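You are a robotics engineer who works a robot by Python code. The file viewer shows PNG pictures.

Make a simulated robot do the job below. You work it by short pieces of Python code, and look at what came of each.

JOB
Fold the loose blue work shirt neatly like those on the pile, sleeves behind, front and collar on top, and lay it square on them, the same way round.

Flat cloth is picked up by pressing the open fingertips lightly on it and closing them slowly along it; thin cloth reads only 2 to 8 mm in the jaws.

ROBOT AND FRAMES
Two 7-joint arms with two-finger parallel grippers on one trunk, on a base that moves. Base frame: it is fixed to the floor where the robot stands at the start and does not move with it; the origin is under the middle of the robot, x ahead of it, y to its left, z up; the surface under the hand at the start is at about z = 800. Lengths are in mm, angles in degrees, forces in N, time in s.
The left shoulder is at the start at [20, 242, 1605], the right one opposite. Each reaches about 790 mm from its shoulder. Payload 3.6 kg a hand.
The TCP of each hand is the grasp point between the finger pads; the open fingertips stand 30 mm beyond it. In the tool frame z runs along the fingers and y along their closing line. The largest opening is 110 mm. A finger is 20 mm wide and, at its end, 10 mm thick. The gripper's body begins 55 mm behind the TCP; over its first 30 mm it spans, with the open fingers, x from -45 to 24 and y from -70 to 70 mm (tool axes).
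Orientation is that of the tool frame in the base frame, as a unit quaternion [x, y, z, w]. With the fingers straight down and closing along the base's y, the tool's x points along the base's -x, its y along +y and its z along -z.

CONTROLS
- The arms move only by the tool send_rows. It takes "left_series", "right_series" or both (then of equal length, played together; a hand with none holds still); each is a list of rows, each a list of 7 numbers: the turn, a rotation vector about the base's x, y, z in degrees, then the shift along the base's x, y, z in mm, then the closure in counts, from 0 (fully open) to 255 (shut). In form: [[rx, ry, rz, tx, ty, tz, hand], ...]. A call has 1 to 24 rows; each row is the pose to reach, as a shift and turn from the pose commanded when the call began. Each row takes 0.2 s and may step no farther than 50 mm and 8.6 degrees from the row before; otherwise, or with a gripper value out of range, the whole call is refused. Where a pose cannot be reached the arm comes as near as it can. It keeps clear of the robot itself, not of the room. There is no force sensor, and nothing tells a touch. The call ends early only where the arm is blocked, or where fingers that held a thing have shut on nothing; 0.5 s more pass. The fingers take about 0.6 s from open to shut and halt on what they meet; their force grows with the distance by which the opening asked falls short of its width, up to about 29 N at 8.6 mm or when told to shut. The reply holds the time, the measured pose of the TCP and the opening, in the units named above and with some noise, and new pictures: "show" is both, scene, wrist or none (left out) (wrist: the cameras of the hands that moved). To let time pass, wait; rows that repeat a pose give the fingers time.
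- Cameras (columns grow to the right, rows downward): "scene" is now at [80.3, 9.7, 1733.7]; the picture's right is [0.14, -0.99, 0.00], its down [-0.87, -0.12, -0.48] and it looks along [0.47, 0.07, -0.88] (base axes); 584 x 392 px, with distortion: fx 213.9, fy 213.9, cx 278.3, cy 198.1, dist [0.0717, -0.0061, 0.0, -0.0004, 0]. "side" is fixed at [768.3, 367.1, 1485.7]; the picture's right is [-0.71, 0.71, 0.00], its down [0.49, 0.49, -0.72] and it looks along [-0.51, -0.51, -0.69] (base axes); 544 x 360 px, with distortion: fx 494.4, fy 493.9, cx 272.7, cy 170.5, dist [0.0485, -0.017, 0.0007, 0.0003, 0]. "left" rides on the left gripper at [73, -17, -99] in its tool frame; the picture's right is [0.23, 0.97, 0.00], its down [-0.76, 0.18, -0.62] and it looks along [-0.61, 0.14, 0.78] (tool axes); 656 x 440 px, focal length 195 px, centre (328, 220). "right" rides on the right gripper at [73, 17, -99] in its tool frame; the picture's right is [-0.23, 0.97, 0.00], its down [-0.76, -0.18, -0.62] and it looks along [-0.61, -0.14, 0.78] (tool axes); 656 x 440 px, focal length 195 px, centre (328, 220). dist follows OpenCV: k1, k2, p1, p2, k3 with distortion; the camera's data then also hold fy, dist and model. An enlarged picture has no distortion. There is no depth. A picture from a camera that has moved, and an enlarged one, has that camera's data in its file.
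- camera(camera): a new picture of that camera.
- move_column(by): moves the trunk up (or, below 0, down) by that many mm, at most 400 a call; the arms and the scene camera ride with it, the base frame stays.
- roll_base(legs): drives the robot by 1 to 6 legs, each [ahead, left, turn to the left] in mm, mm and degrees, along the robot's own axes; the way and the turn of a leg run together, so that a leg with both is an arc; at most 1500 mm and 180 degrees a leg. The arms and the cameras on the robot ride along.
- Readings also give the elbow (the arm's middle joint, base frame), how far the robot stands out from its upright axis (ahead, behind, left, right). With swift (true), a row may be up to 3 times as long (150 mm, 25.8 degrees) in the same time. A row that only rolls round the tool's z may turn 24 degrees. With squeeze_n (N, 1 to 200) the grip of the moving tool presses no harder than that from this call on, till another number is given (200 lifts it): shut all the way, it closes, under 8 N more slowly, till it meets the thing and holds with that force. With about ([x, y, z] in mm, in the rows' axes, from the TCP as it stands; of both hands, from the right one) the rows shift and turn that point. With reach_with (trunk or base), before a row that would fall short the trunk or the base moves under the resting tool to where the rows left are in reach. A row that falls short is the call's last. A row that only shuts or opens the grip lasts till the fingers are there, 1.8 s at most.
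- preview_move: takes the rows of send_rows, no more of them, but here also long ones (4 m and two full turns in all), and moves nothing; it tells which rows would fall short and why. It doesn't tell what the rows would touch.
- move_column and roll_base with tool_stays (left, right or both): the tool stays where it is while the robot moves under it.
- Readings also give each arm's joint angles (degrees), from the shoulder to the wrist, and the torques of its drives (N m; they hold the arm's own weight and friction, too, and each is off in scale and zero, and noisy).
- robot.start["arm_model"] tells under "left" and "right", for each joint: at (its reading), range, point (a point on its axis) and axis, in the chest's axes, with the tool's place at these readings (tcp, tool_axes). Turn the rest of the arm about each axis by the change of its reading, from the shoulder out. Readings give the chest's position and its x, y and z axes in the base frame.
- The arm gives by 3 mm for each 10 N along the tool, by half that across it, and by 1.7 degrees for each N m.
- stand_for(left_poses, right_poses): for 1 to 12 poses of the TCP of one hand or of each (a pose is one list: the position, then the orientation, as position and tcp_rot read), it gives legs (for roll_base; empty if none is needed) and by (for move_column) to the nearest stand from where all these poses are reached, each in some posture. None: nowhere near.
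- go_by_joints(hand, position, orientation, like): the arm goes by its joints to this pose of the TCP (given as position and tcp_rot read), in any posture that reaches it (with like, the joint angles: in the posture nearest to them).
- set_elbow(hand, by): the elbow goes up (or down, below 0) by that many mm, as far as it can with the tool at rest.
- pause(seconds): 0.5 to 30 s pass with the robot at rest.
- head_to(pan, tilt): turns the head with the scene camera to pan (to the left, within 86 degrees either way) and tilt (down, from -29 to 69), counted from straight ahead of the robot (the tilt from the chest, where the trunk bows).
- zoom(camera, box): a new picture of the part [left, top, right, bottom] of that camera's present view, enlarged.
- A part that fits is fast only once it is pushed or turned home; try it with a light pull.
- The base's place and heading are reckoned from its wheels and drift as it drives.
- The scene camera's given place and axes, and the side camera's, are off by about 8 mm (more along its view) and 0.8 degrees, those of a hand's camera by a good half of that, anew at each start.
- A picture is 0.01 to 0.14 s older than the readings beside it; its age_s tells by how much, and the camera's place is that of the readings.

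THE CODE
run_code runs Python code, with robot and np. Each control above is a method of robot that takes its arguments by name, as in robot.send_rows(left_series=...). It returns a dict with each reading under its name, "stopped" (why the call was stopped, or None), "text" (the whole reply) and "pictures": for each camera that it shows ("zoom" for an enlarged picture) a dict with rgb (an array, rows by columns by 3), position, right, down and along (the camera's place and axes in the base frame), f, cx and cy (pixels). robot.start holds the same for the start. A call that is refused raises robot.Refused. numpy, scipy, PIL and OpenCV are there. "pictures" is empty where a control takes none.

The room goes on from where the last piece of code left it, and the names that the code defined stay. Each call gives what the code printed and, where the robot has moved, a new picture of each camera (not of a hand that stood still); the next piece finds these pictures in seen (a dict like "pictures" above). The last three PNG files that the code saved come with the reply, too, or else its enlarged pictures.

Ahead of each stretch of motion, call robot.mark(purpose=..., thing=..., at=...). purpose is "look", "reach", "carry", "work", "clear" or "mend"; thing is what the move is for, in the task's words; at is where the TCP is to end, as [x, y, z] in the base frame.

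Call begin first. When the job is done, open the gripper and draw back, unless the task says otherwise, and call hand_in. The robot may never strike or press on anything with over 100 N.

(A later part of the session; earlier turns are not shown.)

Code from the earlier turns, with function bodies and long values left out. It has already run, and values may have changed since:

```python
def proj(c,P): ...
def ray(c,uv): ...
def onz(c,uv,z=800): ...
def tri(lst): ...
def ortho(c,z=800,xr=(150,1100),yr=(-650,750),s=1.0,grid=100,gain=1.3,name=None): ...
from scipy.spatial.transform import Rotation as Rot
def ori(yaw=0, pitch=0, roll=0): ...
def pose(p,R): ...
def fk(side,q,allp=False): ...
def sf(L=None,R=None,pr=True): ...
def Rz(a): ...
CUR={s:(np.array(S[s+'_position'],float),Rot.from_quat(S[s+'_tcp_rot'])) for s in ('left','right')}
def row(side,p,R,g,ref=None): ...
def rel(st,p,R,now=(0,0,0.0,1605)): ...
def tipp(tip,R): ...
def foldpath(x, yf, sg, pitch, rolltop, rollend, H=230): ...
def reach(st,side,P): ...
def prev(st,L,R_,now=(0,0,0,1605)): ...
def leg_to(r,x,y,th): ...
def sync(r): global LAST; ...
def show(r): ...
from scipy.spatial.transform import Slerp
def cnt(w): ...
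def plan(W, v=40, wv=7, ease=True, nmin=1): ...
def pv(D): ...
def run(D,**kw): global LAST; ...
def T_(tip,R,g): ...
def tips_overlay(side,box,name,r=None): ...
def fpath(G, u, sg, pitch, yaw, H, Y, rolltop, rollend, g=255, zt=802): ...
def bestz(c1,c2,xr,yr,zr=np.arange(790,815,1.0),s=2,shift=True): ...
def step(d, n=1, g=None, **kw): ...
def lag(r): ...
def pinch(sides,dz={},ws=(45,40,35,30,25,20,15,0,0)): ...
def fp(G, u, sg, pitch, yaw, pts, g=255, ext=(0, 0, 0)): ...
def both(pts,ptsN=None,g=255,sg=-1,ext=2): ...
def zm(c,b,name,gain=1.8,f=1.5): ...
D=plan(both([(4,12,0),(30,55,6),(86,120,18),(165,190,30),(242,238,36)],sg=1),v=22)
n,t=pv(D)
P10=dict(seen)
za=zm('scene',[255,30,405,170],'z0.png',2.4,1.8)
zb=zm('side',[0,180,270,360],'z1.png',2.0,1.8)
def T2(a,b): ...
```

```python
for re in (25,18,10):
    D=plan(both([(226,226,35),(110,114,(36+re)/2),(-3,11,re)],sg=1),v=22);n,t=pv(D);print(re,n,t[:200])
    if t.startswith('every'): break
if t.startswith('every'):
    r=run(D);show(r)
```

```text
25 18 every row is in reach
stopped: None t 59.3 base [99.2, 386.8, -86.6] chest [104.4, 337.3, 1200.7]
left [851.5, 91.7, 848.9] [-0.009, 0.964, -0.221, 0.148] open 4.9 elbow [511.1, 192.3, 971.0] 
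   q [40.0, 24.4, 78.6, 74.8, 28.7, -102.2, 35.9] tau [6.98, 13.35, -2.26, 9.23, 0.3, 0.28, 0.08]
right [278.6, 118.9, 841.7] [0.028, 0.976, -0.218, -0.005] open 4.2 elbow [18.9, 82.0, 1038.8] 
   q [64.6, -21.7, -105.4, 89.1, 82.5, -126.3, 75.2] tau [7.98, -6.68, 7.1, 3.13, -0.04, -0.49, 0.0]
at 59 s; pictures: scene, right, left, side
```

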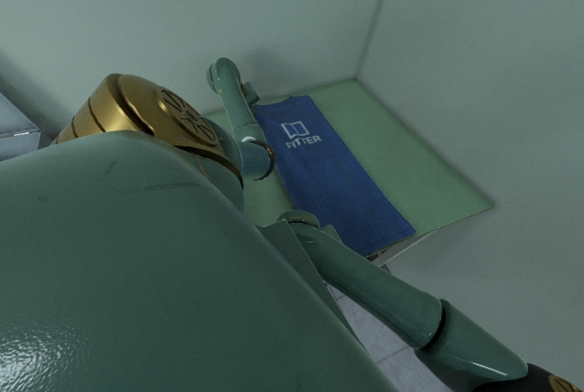

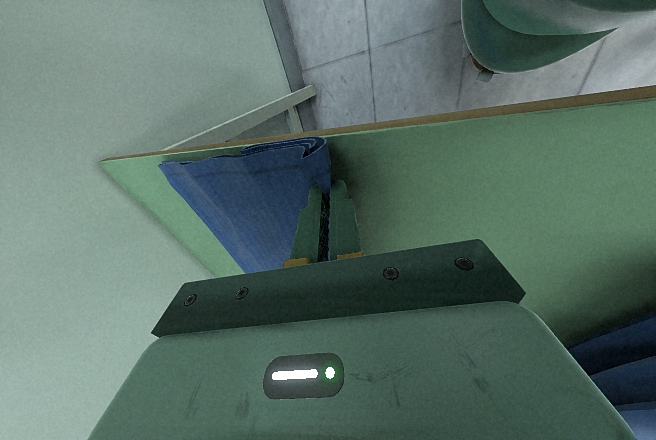

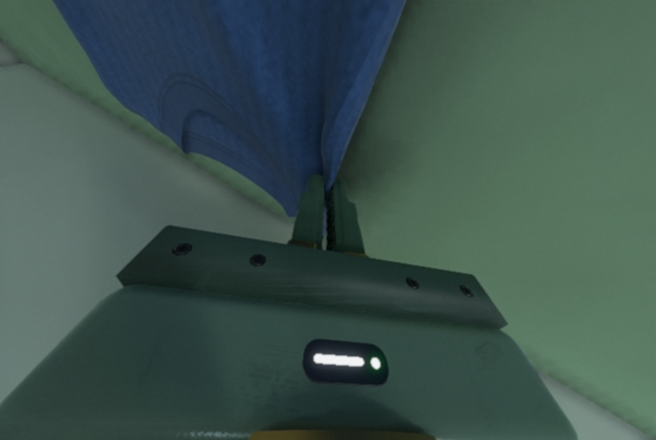

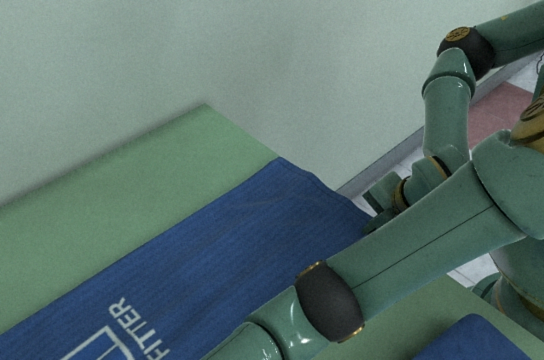

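```python
za=zm('scene',[240,80,430,270],'z0.png',2.2,1.8)
ortho(za,z=810,xr=(190,980),yr=(-300,200),s=1.3,grid=50,name='o1.png',gain=2)
zb=zm('right',[140,100,380,260],'z1.png',2.2,1.5)
```

```text
at 59 s; pictures: z0.png, o1.png, z1.png
```

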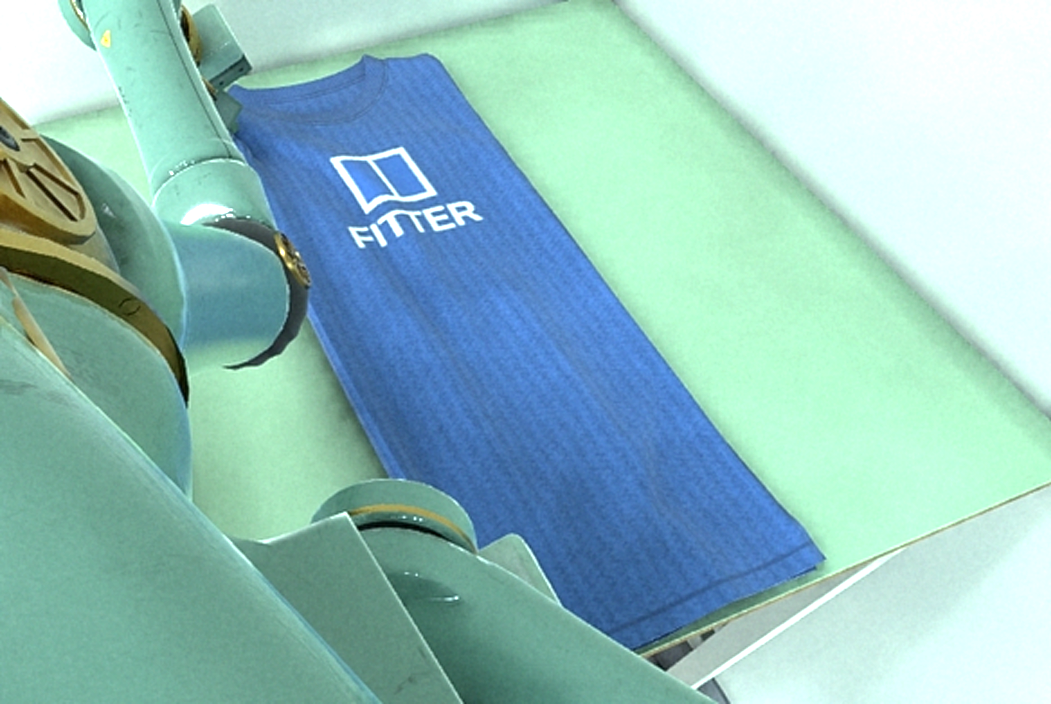

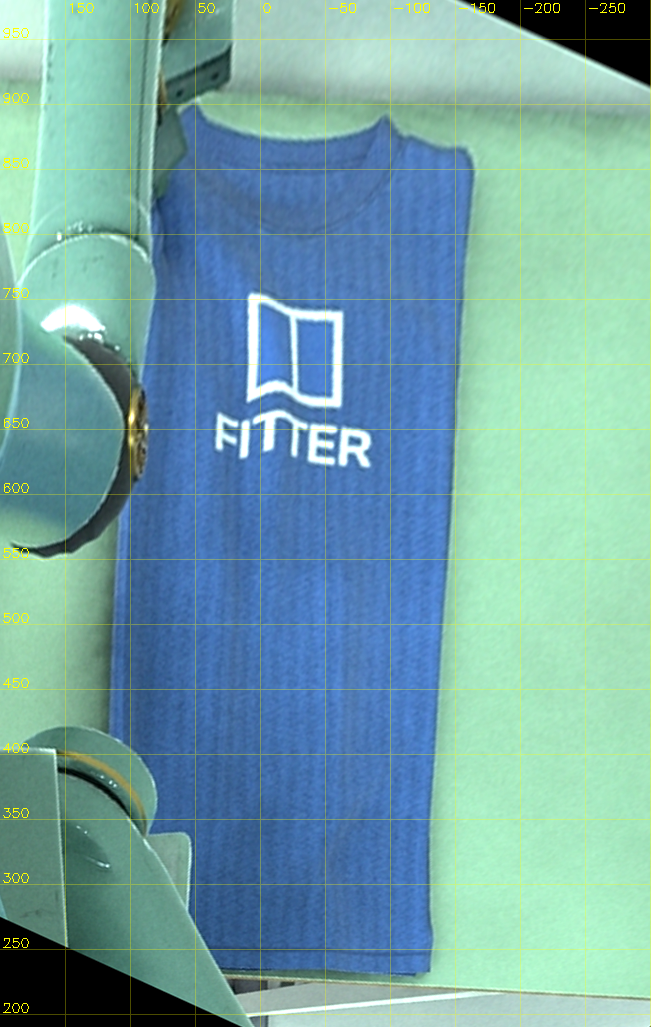

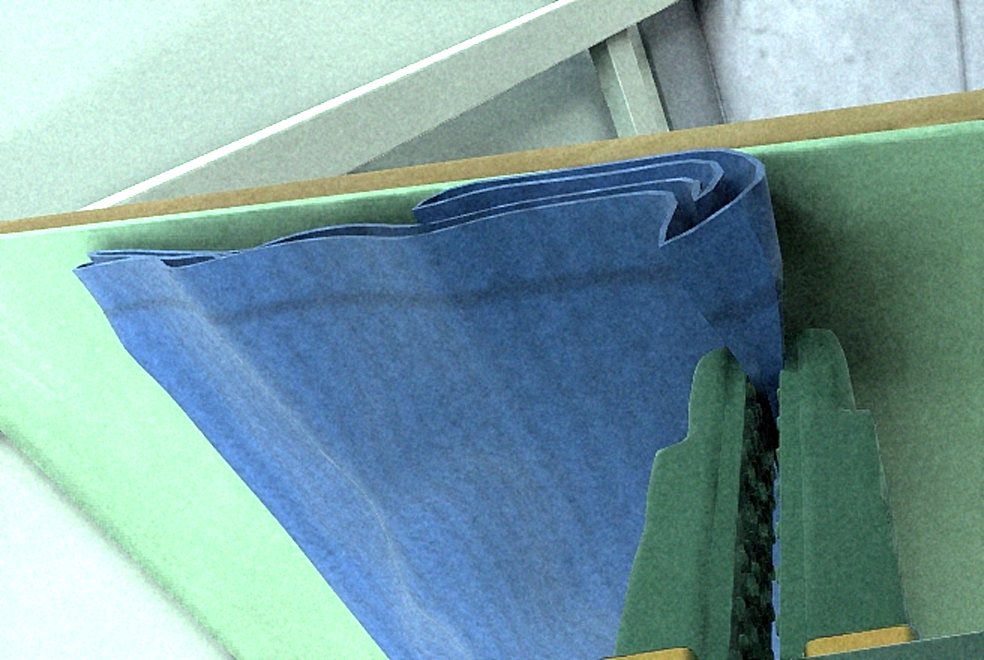

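```python
D=plan(both([(-9,11,25)],sg=1),v=5,ease=False);n,t=pv(D);print(n,t)
r=run(D)
robot.mark(purpose='clear',thing='left fold of the shirt',at=[280,100,1000])
r=run({s:[(CUR[s][0],CUR[s][1],cnt(22))] for s in ('left','right')})
W=both([(-16,26,22)],g=cnt(28),sg=1)
W2=both([(-12,65,10),(20,150,0)],g=cnt(50),sg=1)
W={s:W[s]+W2[s] for s in W}
D=plan(W,v=25);n,t=pv(D);print(n,t)
if t.startswith('every'):
    r=run(D);show(r)
```

```text
2 every row is in reach
8 every row is in reach
stopped: None t 62.8 base [99.2, 386.8, -86.6] chest [104.7, 336.8, 1199.9]
left [850.3, 56.3, 991.0] [0.027, 0.987, -0.006, 0.157] open 49.8 elbow [535.0, 128.2, 1053.9] 
   q [60.6, 29.7, 56.9, 71.5, 7.1, -125.9, 51.6] tau [9.35, 9.43, -2.48, 7.98, 0.01, 0.15, -0.01]
right [277.3, 83.5, 984.4] [0.025, 1.0, -0.003, -0.001] open 50.2 elbow [-1.0, 33.0, 1113.1] 
   q [80.0, -16.9, -80.4, 89.5, 119.9, -131.5, 67.1] tau [10.71, -2.77, 7.98, 2.01, 0.03, -0.08, 0.01]
at 63 s; pictures: scene, right, left, side
```

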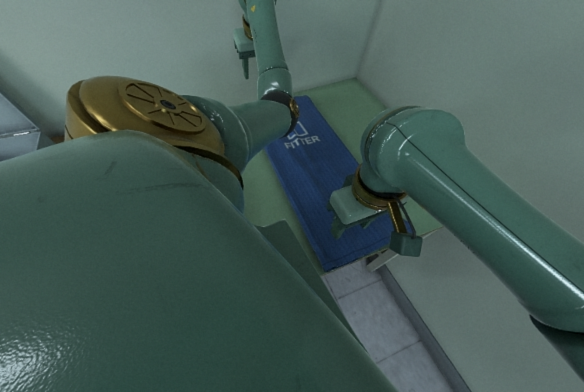

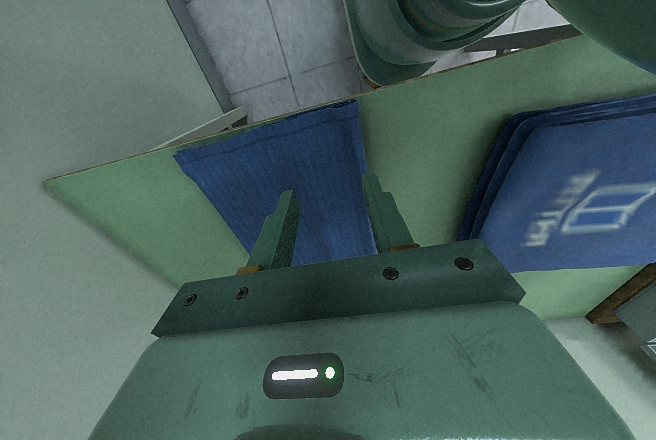

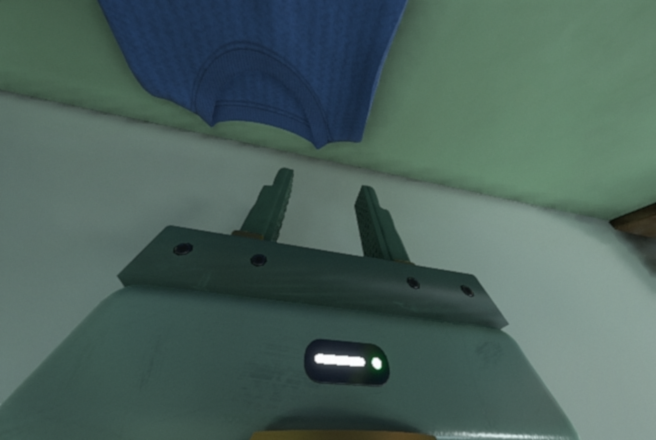

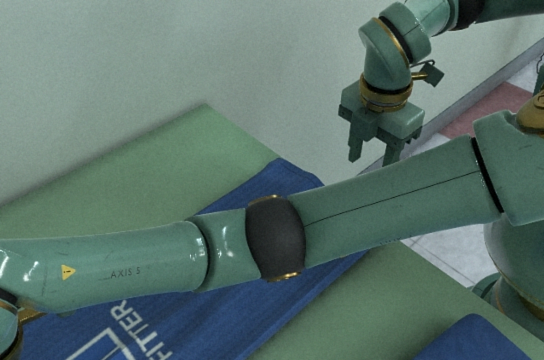

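```python
P11=dict(seen)
ortho(P11['left'],z=810,xr=(720,980),yr=(-240,200),s=2,grid=50,name='o1.png',gain=1.6)
ortho(P11['right'],z=806,xr=(190,620),yr=(-220,250),s=2,grid=50,name='o2.png',gain=1.6)
ortho(P11['right'],z=854,xr=(250,700),yr=(220,720),s=2,grid=50,name='o3.png',gain=1.6)
```

```text
at 63 s; pictures: o1.png, o2.png, o3.png
```

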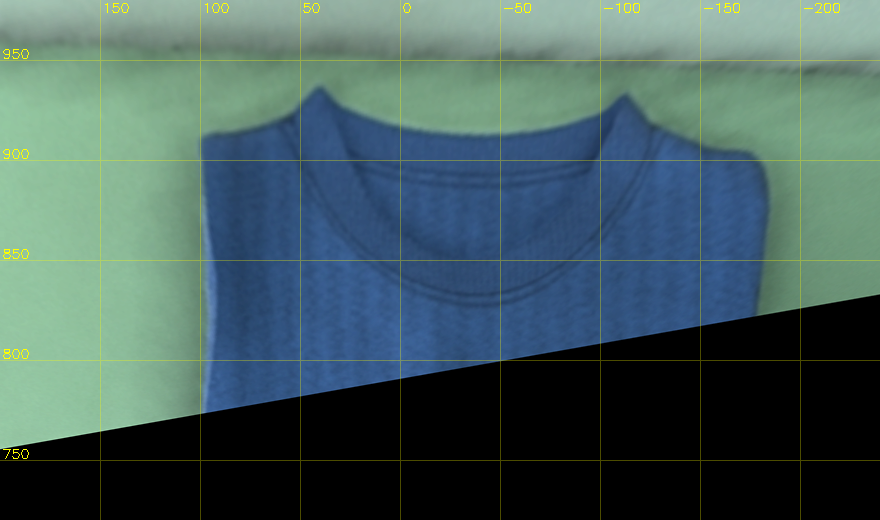

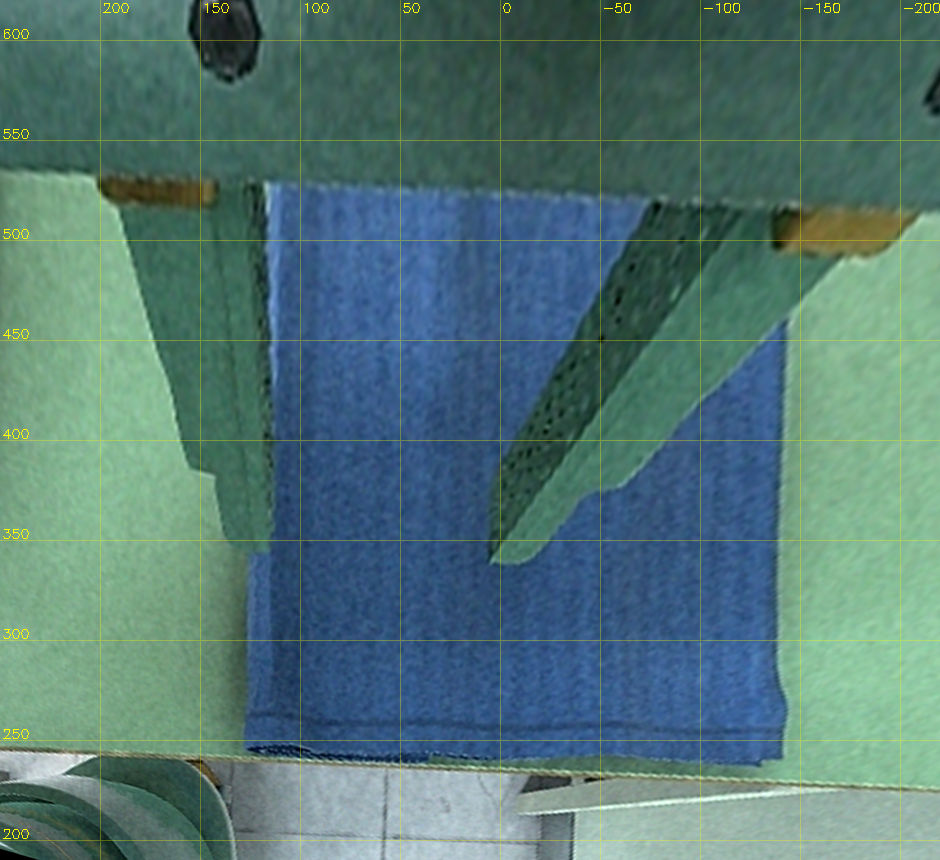

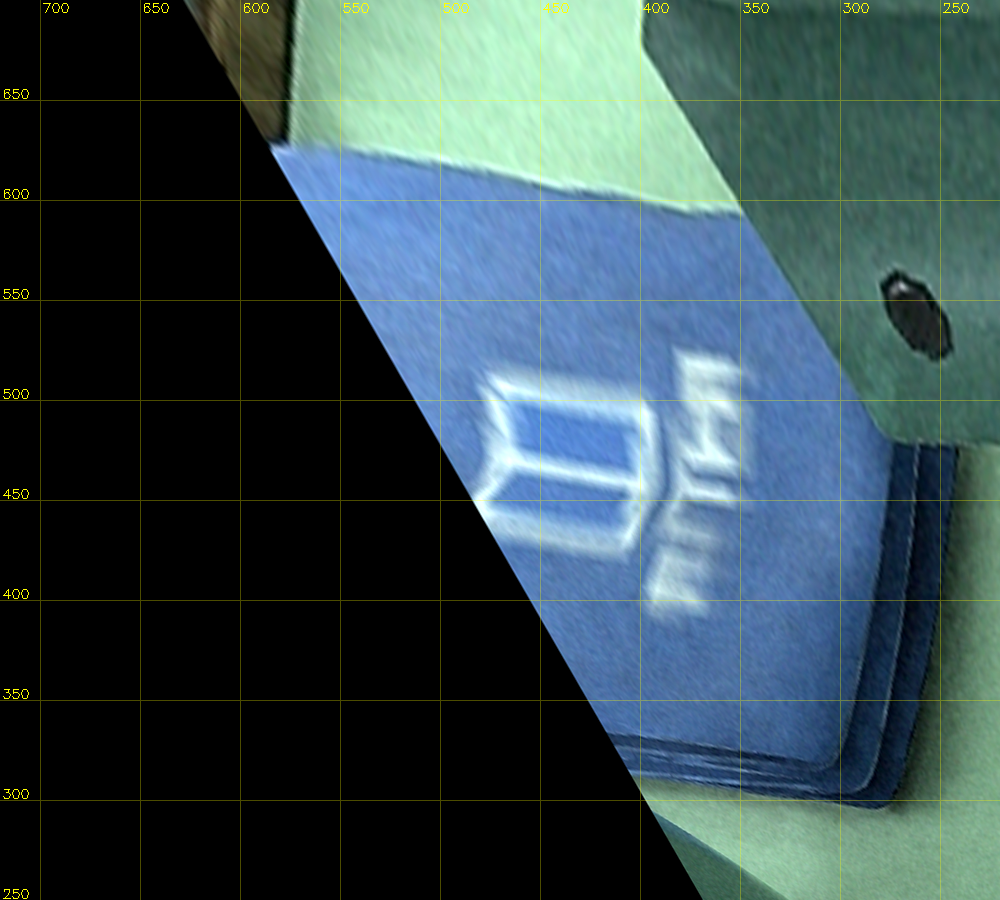

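```python
def chestT(st):
    xb,yb,th,zc=st; bow=max(0,(1470-zc)*0.029); off=max(0,(1480-zc)*0.182)
    return np.array([xb,yb,zc])+Rz(th).apply([off,0,0]), Rz(th)*Rot.from_euler('y',bow,degrees=True)
def tonow(st,a):
    c,Rc=chestT(st); cn=np.array(LAST['chest position']); Rn=Rot.from_matrix(np.array(LAST['chest axes']).T)
    M=Rn*Rc.inv(); return (cn+M.apply(a[0]-c),M*a[1],a[2])
def pair(c,hd,lean,g,half=92):
    # c: fingertip mid point; hd: heading of the collar direction; lean>0: fingers point to the collar
    lat=Rz(hd).apply([0,1,0]); c=np.array(c,float)
    return {'left':T_(c+lat*half,Rz(hd)*ori(-90,lean),g),'right':T_(c-lat*half,Rz(hd)*ori(90,lean),g)}
def seq(ps): return {s:[p[s] for p in ps] for s in ('left','right')}
def wr(st,W):
    c,Rc=chestT(st);o={}
    for s in W:
        sh=c+Rc.apply([20,242 if s=='left' else -242,0]); o[s]=[int(np.linalg.norm(a[0]-190*a[1].apply([0,0,1])-sh)) for a in W[s]]
    return o
def pvm(parts):
    W={s:sum([[tonow(st,a) for a in w[s]] for st,w in parts],[]) for s in ('left','right')}
    return robot.preview_move(**{s+'_series':[row(s,*a) for a in W[s]] for s in W})['text']
pick=seq([pair([565,-18,950],-3.3,0,0),pair([565,-18,802],-3.3,0,0),pair([610,-21,950],-3.3,12,0),pair([680,-25,1100],-3.3,28,0),pair([680,-25,1215],-3.3,35,0)])
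for st in ((100,130,-10,1290),(100,100,-5,1290),(100,160,-20,1290),(100,130,-10,1240),(100,130,-10,1330)):
    print(st,wr(st,pick),pvm([(st,pick)])[:260])
```

```text
(100, 130, -10, 1290) {'left': [485, 540, 486, 480, 474], 'right': [463, 521, 464, 460, 450]} every row is in reach
(100, 100, -5, 1290) {'left': [488, 543, 489, 484, 477], 'right': [444, 504, 444, 439, 430]} every row is in reach
(100, 160, -20, 1290) {'left': [462, 520, 463, 457, 451], 'right': [505, 559, 506, 503, 492]} every row is in reach
(100, 130, -10, 1240) {'left': [467, 510, 468, 476, 480], 'right': [444, 489, 444, 454, 456]} every row is in reach
(100, 130, -10, 1330) {'left': [502, 567, 504, 488, 472], 'right': [482, 548, 483, 468, 449]} every row is in reach
at 63 s; pictures: scene, side
```

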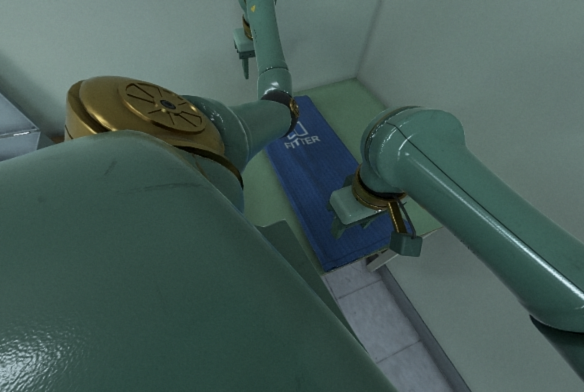

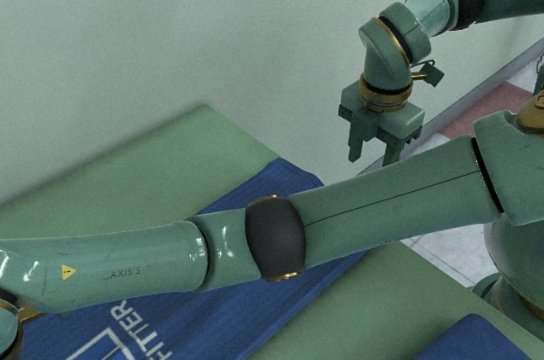

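```python
HD=82.5;AX=Rz(HD).apply([1,0,0]);FE=np.array([455,277,854.])
def drape(l0=35,l1=28):
    return seq([pair(FE+AX*400+[0,0,361],HD,l0,0),pair(FE+AX*390+[0,0,335],HD,l0,0),pair(FE+AX*270+[0,0,230],HD,l0,0),pair(FE+AX*150+[0,0,120],HD,(l0+l1)/2,0),pair(FE+AX*28+[0,0,14],HD,l1,0),pair(FE+AX*0+[0,0,70],HD,l1,0)])
sp=(100,130,-10,1290)
pk={s:[pick[s][i] for i in (0,1,3,4)] for s in pick}
for zc in (1290,):
  for th in (20,35,50,65):
    for yb in (60,130,200,270):
        st=(100,yb,th,zc);W=drape();w=wr(st,W)
        t=pvm([(sp,pk),(st,W)]) if max(w['left']+w['right'])<598 else '-'
        print(st,min(w['left']),max(w['left']),min(w['right']),max(w['right']),t[:130].replace('\n',' | '))
```

```text
(100, 60, 20, 1290) 326 431 463 775 -
(100, 130, 20, 1290) 319 398 419 714 -
(100, 200, 20, 1290) 315 431 384 655 -
(100, 270, 20, 1290) 326 472 358 598 -
(100, 60, 35, 1290) 385 489 404 717 -
(100, 130, 35, 1290) 384 454 361 655 -
(100, 200, 35, 1290) 377 467 328 594 left hand would fall short: row 10 (row 10: the arm would meet the robot's body; short by 8.0 mm and 0.0 degrees; no clear posture
(100, 270, 35, 1290) 383 503 307 537 left hand would fall short: row 9, 10 (row 9: the arm would meet the robot's body; short by 21.0 mm and 0.0 degrees; no clear post
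(100, 60, 50, 1290) 440 552 347 654 -
(100, 130, 50, 1290) 437 517 308 592 every row is in reach
(100, 200, 50, 1290) 434 497 282 531 left hand would fall short: row 9, 10 (row 9: the arm would meet the robot's body; short by 16.0 mm and 0.0 degrees; no clear post
(100, 270, 50, 1290) 435 527 272 473 left hand would fall short: row 9, 10 (row 9: joint 2, 6 at its end (1 is at the shoulder); short by 121.0 mm and 3.0 degrees; no 
(100, 60, 65, 1290) 478 615 298 590 -
(100, 130, 65, 1290) 483 578 269 529 left hand would fall short: row 9, 10 (row 9: the arm would meet the robot's body; short by 36.0 mm and 1.0 degrees; no clear post
(100, 200, 65, 1290) 482 548 255 469 left hand would fall short: row 9, 10 (row 9: joint 2 at its end (1 is at the shoulder); short by 150.0 mm and 5.0 degrees; no cle
(100, 270, 65, 1290) 479 544 257 413 left hand would fall short: row 8, 9, 10 (row 8: joint 2 at its end (1 is at the shoulder); short by 145.0 mm and 5.0 degrees; no
at 63 s; pictures: scene, side
```

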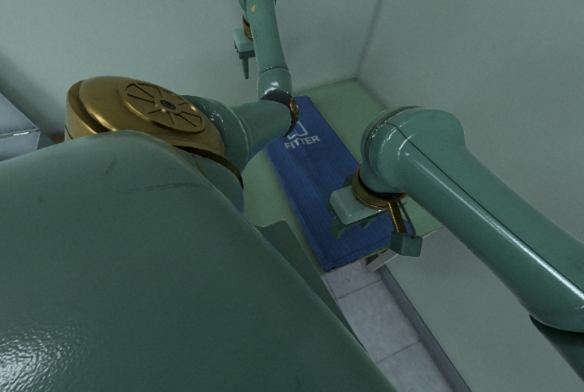

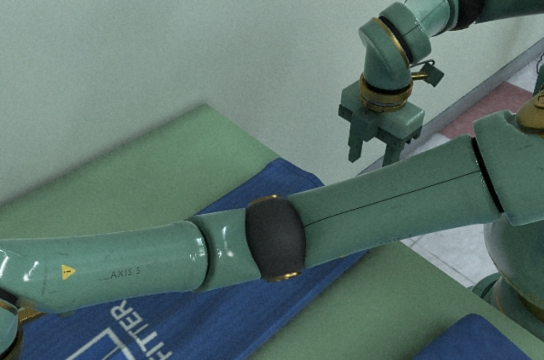

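```python
for th in (42,50,57):
    for xb,yb in ((100,90),(100,130),(100,170),(70,130)):
        st=(xb,yb,th,1290);W=drape(50,18);w=wr(st,W)
        t=pvm([(sp,pk),(st,W)]) if max(w['left']+w['right'])<598 else '-'
        print(st,min(w['left']),max(w['left']),min(w['right']),max(w['right']),t[:130].replace('\n',' | '))
# transit of the hands to the pre-grasp pose relative to the chest
sp=(100,130,-10,1290)
pre=pair([565,-18,1010],-3.3,0,cnt(70))
tg={s:tonow(sp,pre[s]) for s in pre}
print({s:tg[s][0].round() for s in tg})
D=plan({s:[tg[s]] for s in tg});print(pv(D))
print(min(np.linalg.norm(a[0]-b[0]) for a,b in zip(D['left'],D['right'])))
for s in tg: print(s,np.degrees((tg[s][1]*CUR[s][1].inv()).as_rotvec()).round())
```

```text
(100, 90, 42, 1290) 410 471 377 616 -
(100, 130, 42, 1290) 405 454 351 581 every row is in reach
(100, 170, 42, 1290) 403 455 329 546 every row is in reach
(70, 130, 42, 1290) 435 482 372 595 every row is in reach
(100, 90, 50, 1290) 438 505 346 582 every row is in reach
(100, 130, 50, 1290) 436 488 322 546 every row is in reach
(100, 170, 50, 1290) 432 474 301 512 every row is in reach
(70, 130, 50, 1290) 465 515 343 561 every row is in reach
(100, 90, 57, 1290) 457 534 321 552 every row is in reach
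(100, 130, 57, 1290) 459 517 299 516 every row is in reach
(100, 170, 57, 1290) 456 502 280 482 left hand would fall short: row 10 (row 10: the arm would meet the robot's body; short by 7.0 mm and 0.0 degrees; no clear posture
(70, 130, 57, 1290) 488 544 320 531 every row is in reach
{'left': array([157., -87., 930.]), 'right': array([ -24., -120.,  929.])}
(29, "left hand would fall short: row 13, 14, 15, 16, 17, 18, 19, 20, 21, 22, 23, 24 (row 13: the arm would meet the robot's body; short by 35.0 mm and 8.0 degrees; another posture of the arm reaches the last pose; with reach_with the robot looks for a place from which the rows are in reach)")
183.99999999999994
left [  26.    5. -165.]
right [ 3. -0. 13.]
at 63 s; pictures: scene, side
```

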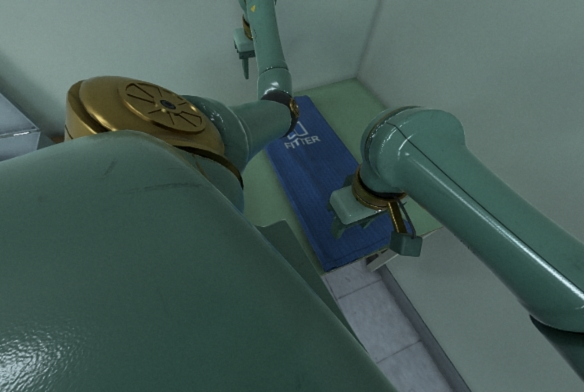

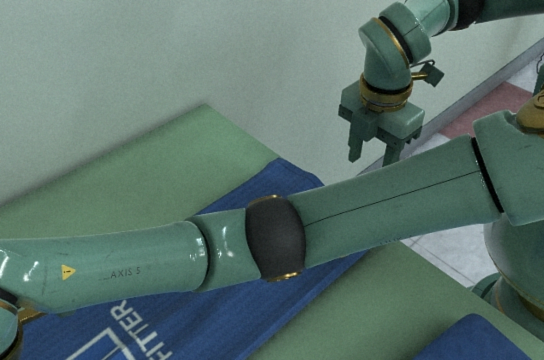

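```python
robot.mark(purpose='reach',thing='folded strip of the shirt, at mid-length',at=[565,-18,840])
r=robot.move_column(by=90);sync(r);print(r['chest position'],r['chest axes'],r['left_position'],r['right_position'])
pre=pair([565,-18,990],-3.3,0,cnt(70))
tg={s:tonow(sp,pre[s]) for s in pre}
print({s:tg[s][0].round() for s in tg})
def mid(s,p,f=0.5): return (np.array(p,float),Slerp([0,1],Rot.concatenate([CUR[s][1],tg[s][1]]))(f),cnt(60))
for pl in ((520,-110,1040),(480,-160,1030),(560,-60,1040)):
    D=plan({'left':[mid('left',pl),tg['left']],'right':[mid('right',(100,-70,1040)),tg['right']]},v=44,wv=7.8);n,t=pv(D);print(pl,n,t[:200])
    if t.startswith('every'): break
```

```text
[103.5, 359.4, 1289.8] [[0.0606, -0.9956, -0.0721], [0.9981, 0.0608, -0.0004], [0.0048, -0.0719, 0.9974]] [850.4, 55.7, 1079.1] [276.8, 82.9, 1072.7]
{'left': array([ 157.,  -82., 1028.]), 'right': array([ -24., -114., 1029.])}
(520, -110, 1040) 26 left hand would fall short: row 18, 19, 20, 21, 22, 23, 24 (row 18: the arm would meet the robot's body; short by 30.0 mm and 7.0 degrees; another posture of the arm reaches the last pose; with reach_
(480, -160, 1030) 26 every row is in reach
at 64 s; pictures: scene, right, left, side
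```

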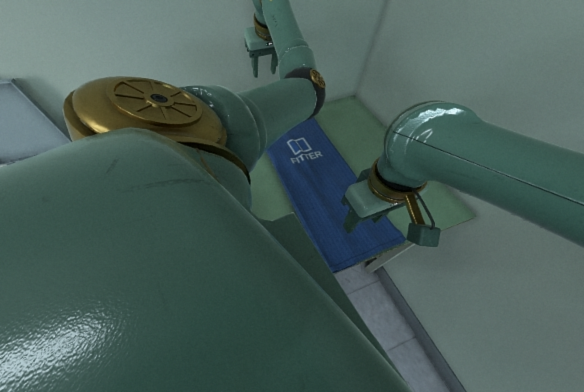

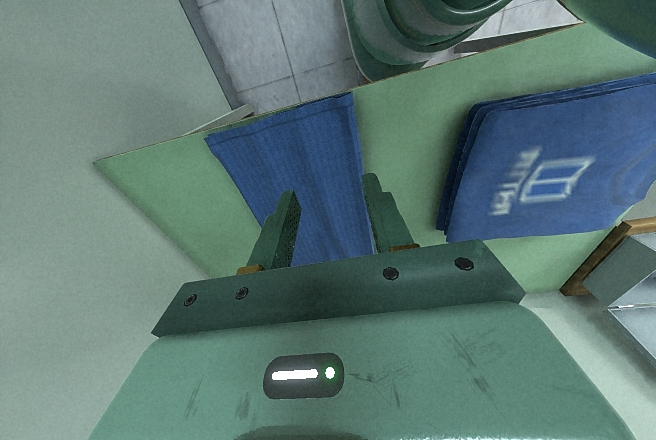

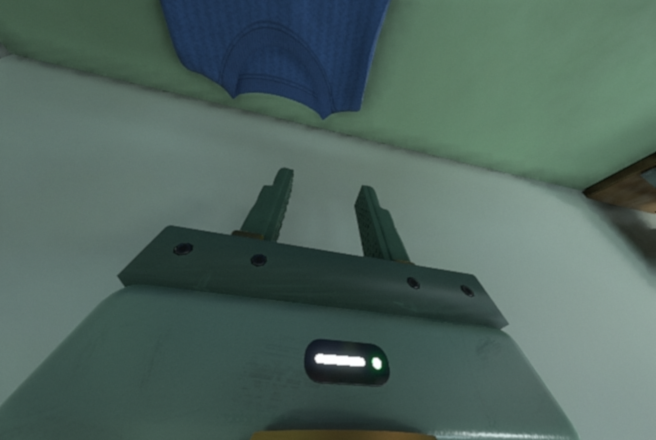

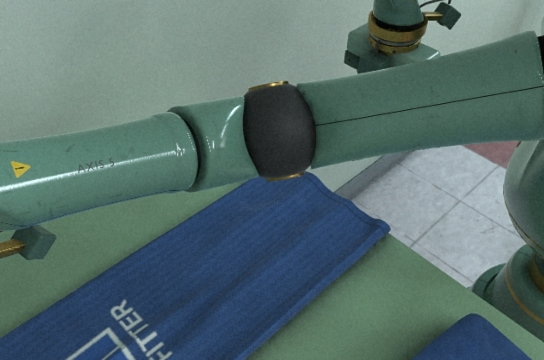

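```python
P12=dict(seen)
r=run(D);show(r)
if not r['stopped']:
    pk={s:[pick[s][i] for i in (1,2,3,4)] for s in pick}
    print(pvm([(sp,pk),((100,130,50,1290),drape(50,18))]))
```

```text
stopped: None t 73.1 base [99.2, 386.8, -86.6] chest [102.7, 360.0, 1289.4]
left [156.1, -81.1, 1030.0] [0.996, 0.085, 0.0, 0.01] open 70.7 elbow [386.0, 81.0, 1143.1] 
   q [63.7, 9.2, -60.9, 86.9, 108.6, -138.7, 33.2] tau [12.45, -1.55, 3.82, 5.49, 0.01, -0.05, 0.01]
right [-24.5, -113.4, 1029.8] [-0.084, 0.996, -0.008, 0.001] open 69.2 elbow [-267.9, 43.0, 1256.0] 
   q [87.7, 33.4, -93.3, 93.1, 114.2, -99.8, -5.1] tau [14.93, -0.29, 8.23, 0.3, 0.08, -0.09, -0.06]
every row is in reach
at 73 s; pictures: scene, right, left, side
```

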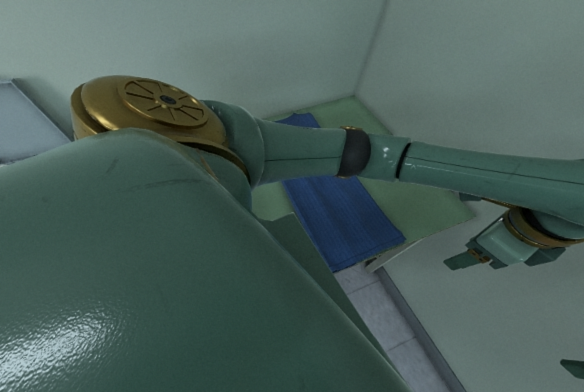

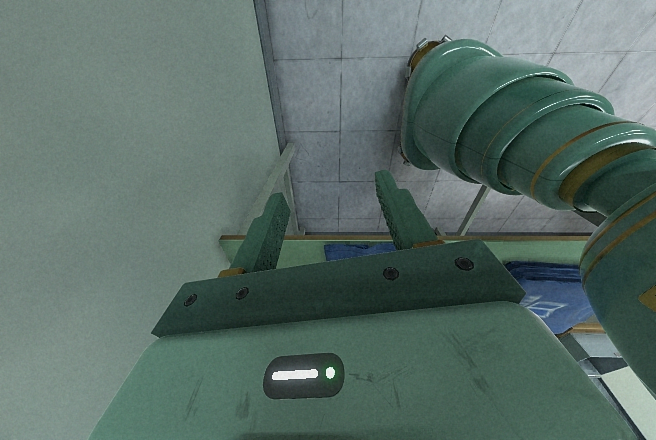

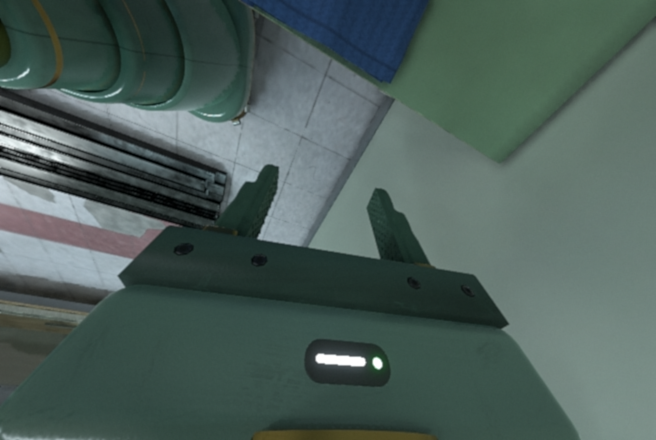

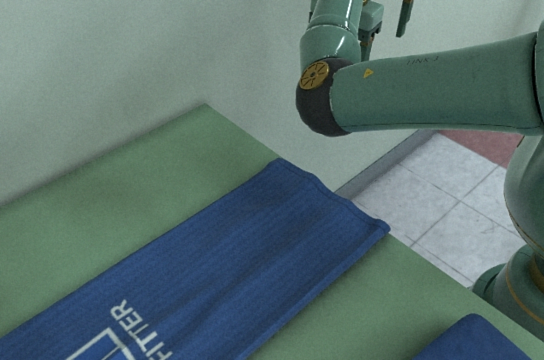

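```python
lg=leg_to(LAST,95,150,-9);print(lg)
r=robot.roll_base(legs=[lg]);sync(r);show(r)
r=robot.head_to(pan=10,tilt=50);sync(r)
```

```text
[186.53491271377536, -175.26672508300362, 77.6]
stopped: None t 76.8 base [99.5, 149.1, -6.1] chest [128.2, 145.5, 1289.5]
left [571.6, 123.2, 1029.7] [0.706, 0.708, 0.007, 0.008] open 70.7 elbow [451.1, 377.0, 1142.9] 
   q [63.6, 9.2, -60.8, 86.9, 108.6, -138.7, 33.1] tau [13.01, -2.78, 3.7, 5.23, 0.0, -0.07, 0.02]
right [572.9, -60.6, 1029.7] [-0.705, 0.709, -0.006, 0.006] open 69.2 elbow [376.9, -273.9, 1256.0] 
   q [87.7, 33.4, -93.3, 93.1, 114.2, -99.8, -5.1] tau [14.27, 0.56, 8.53, 0.63, 0.02, -0.02, -0.01]
at 78 s; pictures: scene, right, left, side
```

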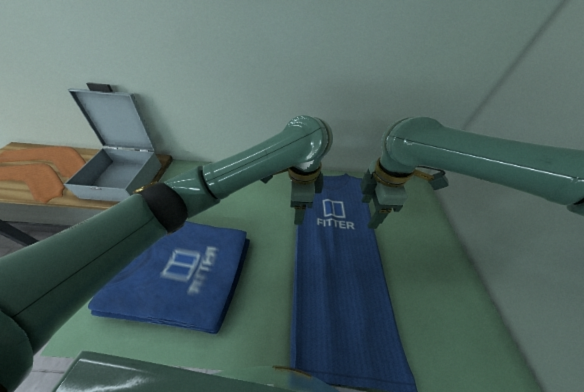

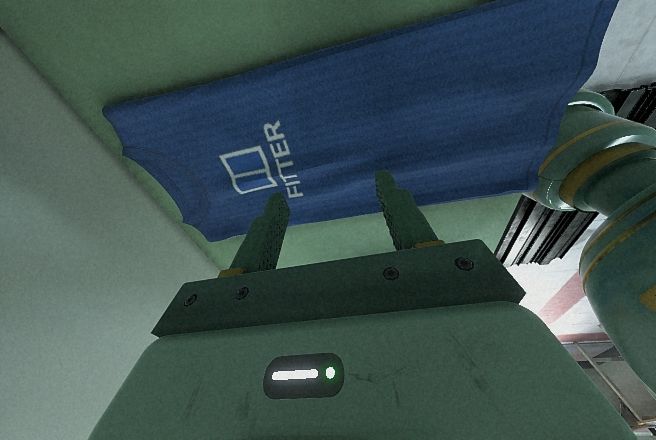

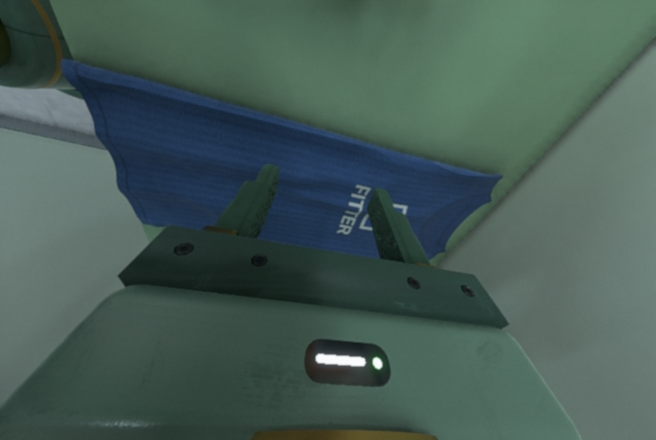

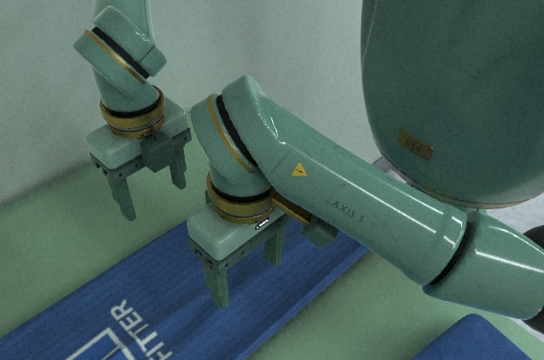

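```python
P13=dict(seen)
za=robot.zoom(camera='scene',box=[50,150,440,392])['pictures']['zoom']
ortho(P13['left'],z=810,xr=(200,980),yr=(-220,200),s=1.4,grid=50,name='o1.png',gain=1.6)
ortho(P13['right'],z=810,xr=(200,980),yr=(-220,200),s=1.4,grid=50,name='o2.png',gain=1.6)
ortho(za,z=808,xr=(200,980),yr=(-220,720),s=1.3,grid=50,name='o3.png',gain=1.8)
```

```text
at 78 s; pictures: o1.png, o2.png, o3.png
```

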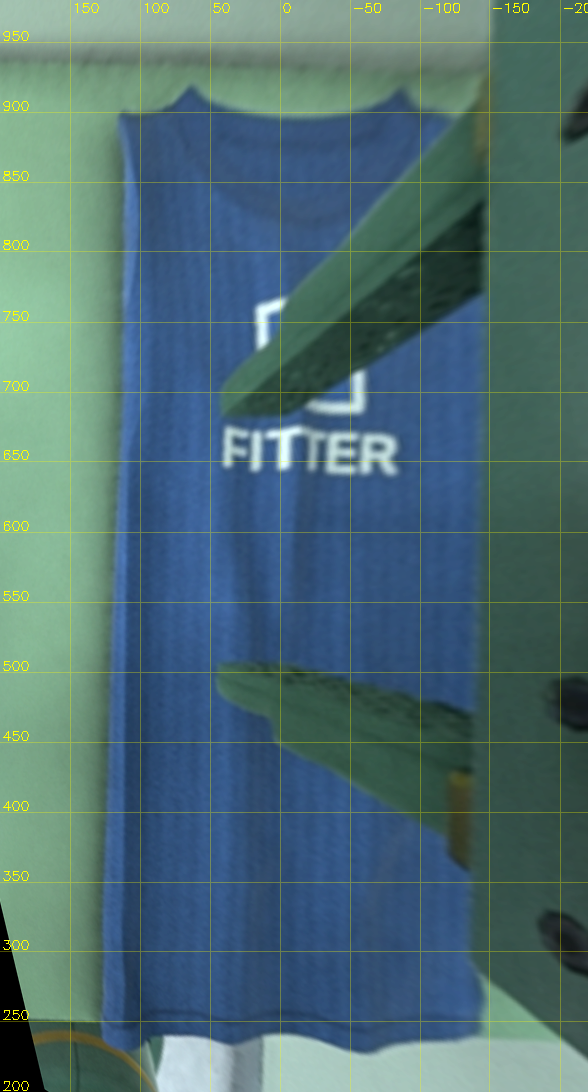

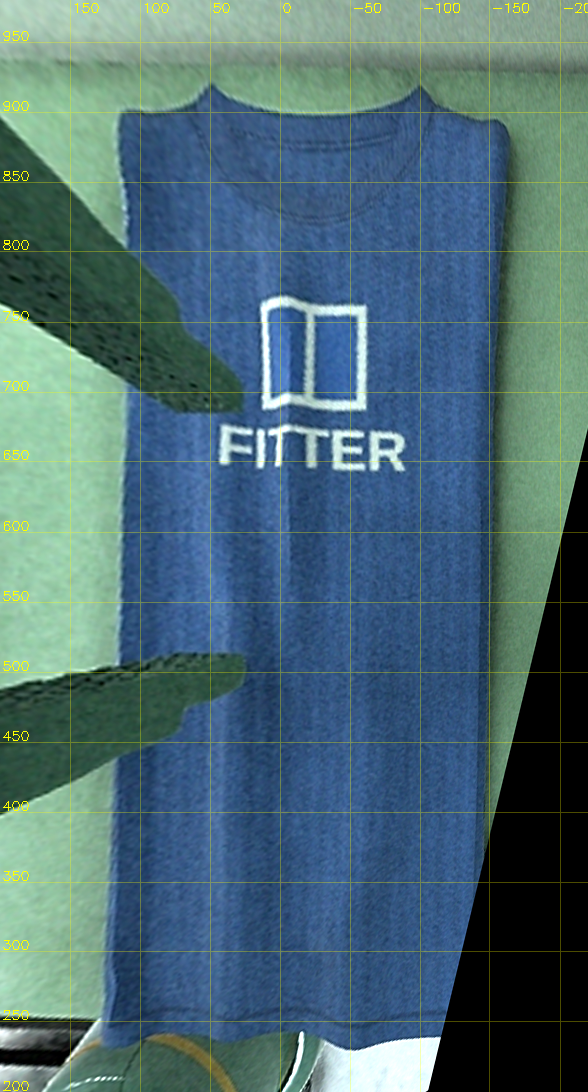

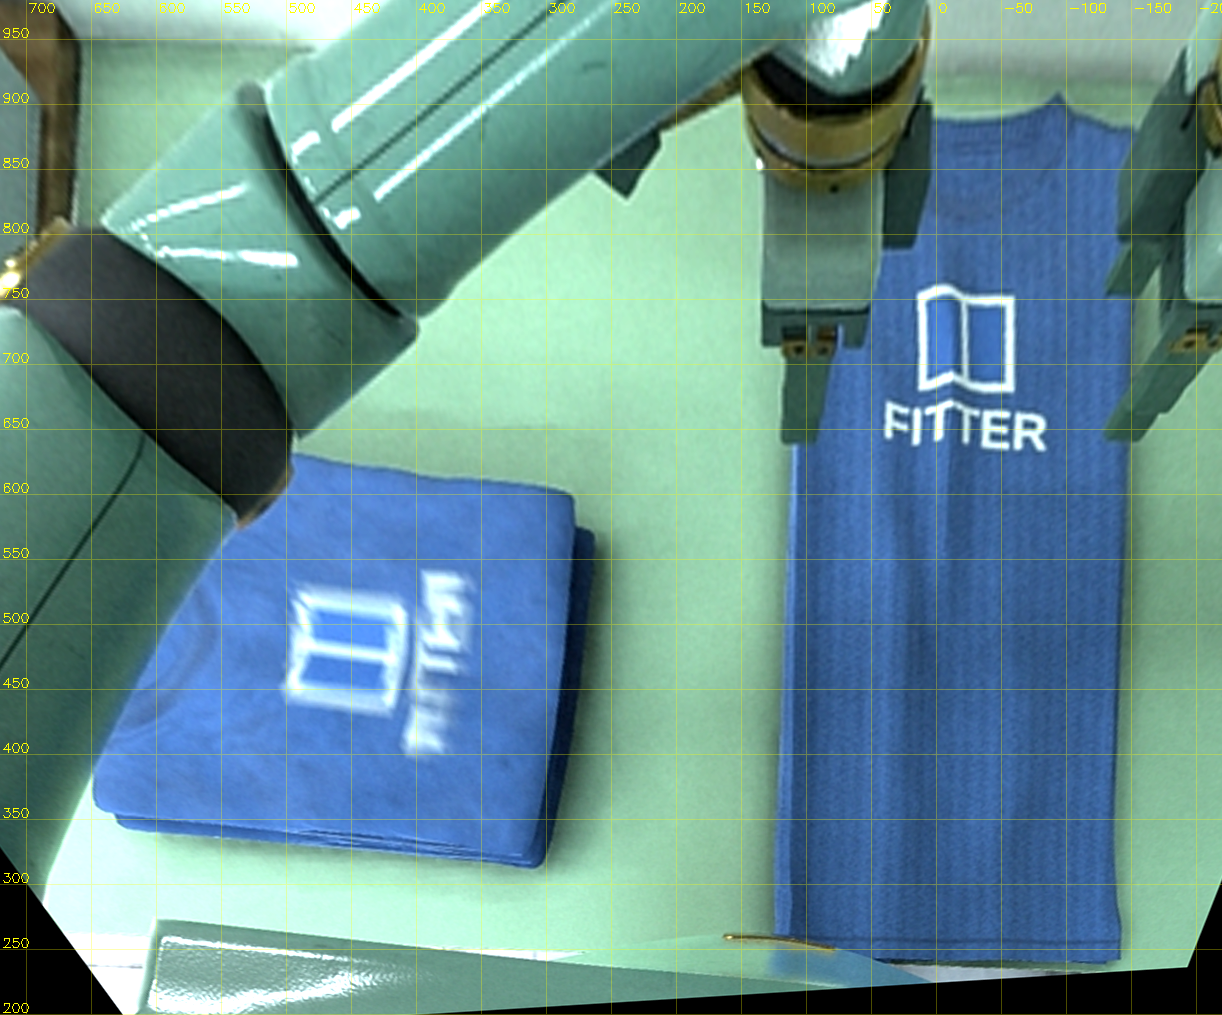

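```python
G70=cnt(70);C0=np.array([566,-15,0.]);H0=-1.8;HALF=89
a=pair(C0+[0,0,870],H0,0,G70,HALF);b=pair(C0+[0,0,822],H0,0,G70,HALF);c=pair(C0+[0,0,803],H0,0,G70,HALF)
D=plan(seq([a,b]),v=32);n,t=pv(D);print(n,t)
if t.startswith('every'):
    r=run(D);lag(r);P14={k:robot.camera(camera=k)['pictures'][k] for k in ('left','right')}
    r=run(plan(seq([c]),v=9,ease=False));lag(r);print(r['right_elbow'],r['left_elbow'])
```

```text
8 every row is in reach
left cmd [568.8  74.  852. ] meas-cmd [-0.7  0.3  0.4] open 70.7 tau [12.1, -4.96, 2.33, 7.22, 0.02, -0.09, 0.02]
right cmd [ 563.2 -104.   852. ] meas-cmd [0.8 1.2 0.4] open 69.2 tau [14.2, 0.62, 6.99, 1.76, 0.03, -0.13, 0.02]
left cmd [568.8  74.  833. ] meas-cmd [-0.2 -0.5  2.1] open 69.9 tau [10.92, -5.47, 1.76, 5.5, -0.03, 0.09, -0.04]
right cmd [ 563.2 -104.   833. ] meas-cmd [1.2 1.1 1.9] open 69.2 tau [11.74, 0.85, 5.54, 1.87, 0.27, 0.02, 0.0]
[352.1, -254.9, 1149.1] [398.1, 299.9, 1086.0]
at 82 s; pictures: scene, right, left, side
```

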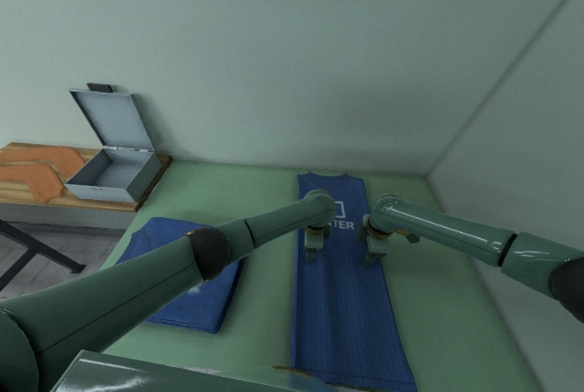

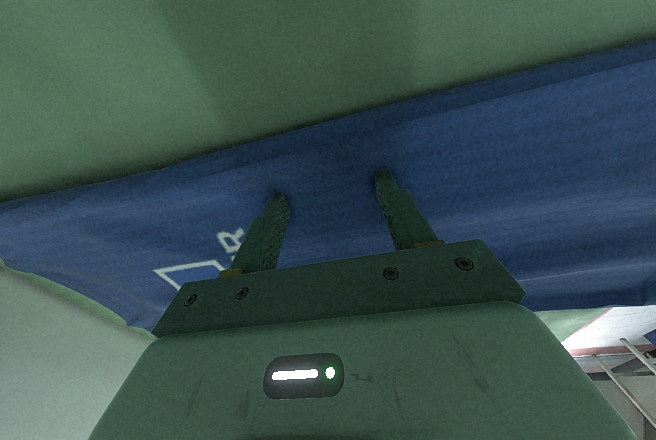

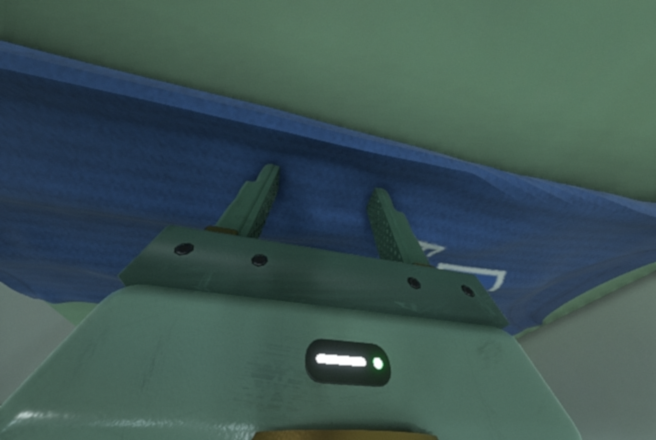

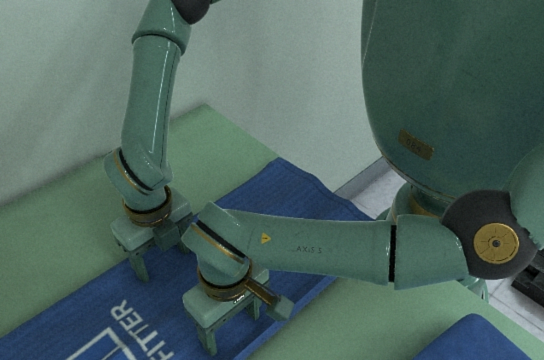

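```python
r=pinch(('left','right'),{'left':-3.3,'right':-3.3},ws=(64,58,52,46,40,34,28,22,16,0));lag(r);print(r['time'])
z=zm('right',[200,70,460,244],'z0.png',2,1.3);z=zm('left',[200,70,460,244],'z1.png',2,1.3);z=zm('side',[100,230,300,360],'z2.png',2,1.5)
```

```text
left cmd [568.8  74.  829.7] meas-cmd [-0.3 -0.2  4.8] open 6.5 tau [8.14, -3.46, 1.02, 3.72, 0.62, -0.07, 0.02]
right cmd [ 563.2 -104.   829.7] meas-cmd [1.3 2.  5.2] open 7.6 tau [10.09, 1.2, 4.32, 0.66, -0.12, 0.04, 0.0]
85.3
at 86 s; pictures: scene, right, left, side, z0.png, z1.png, z2.png
```

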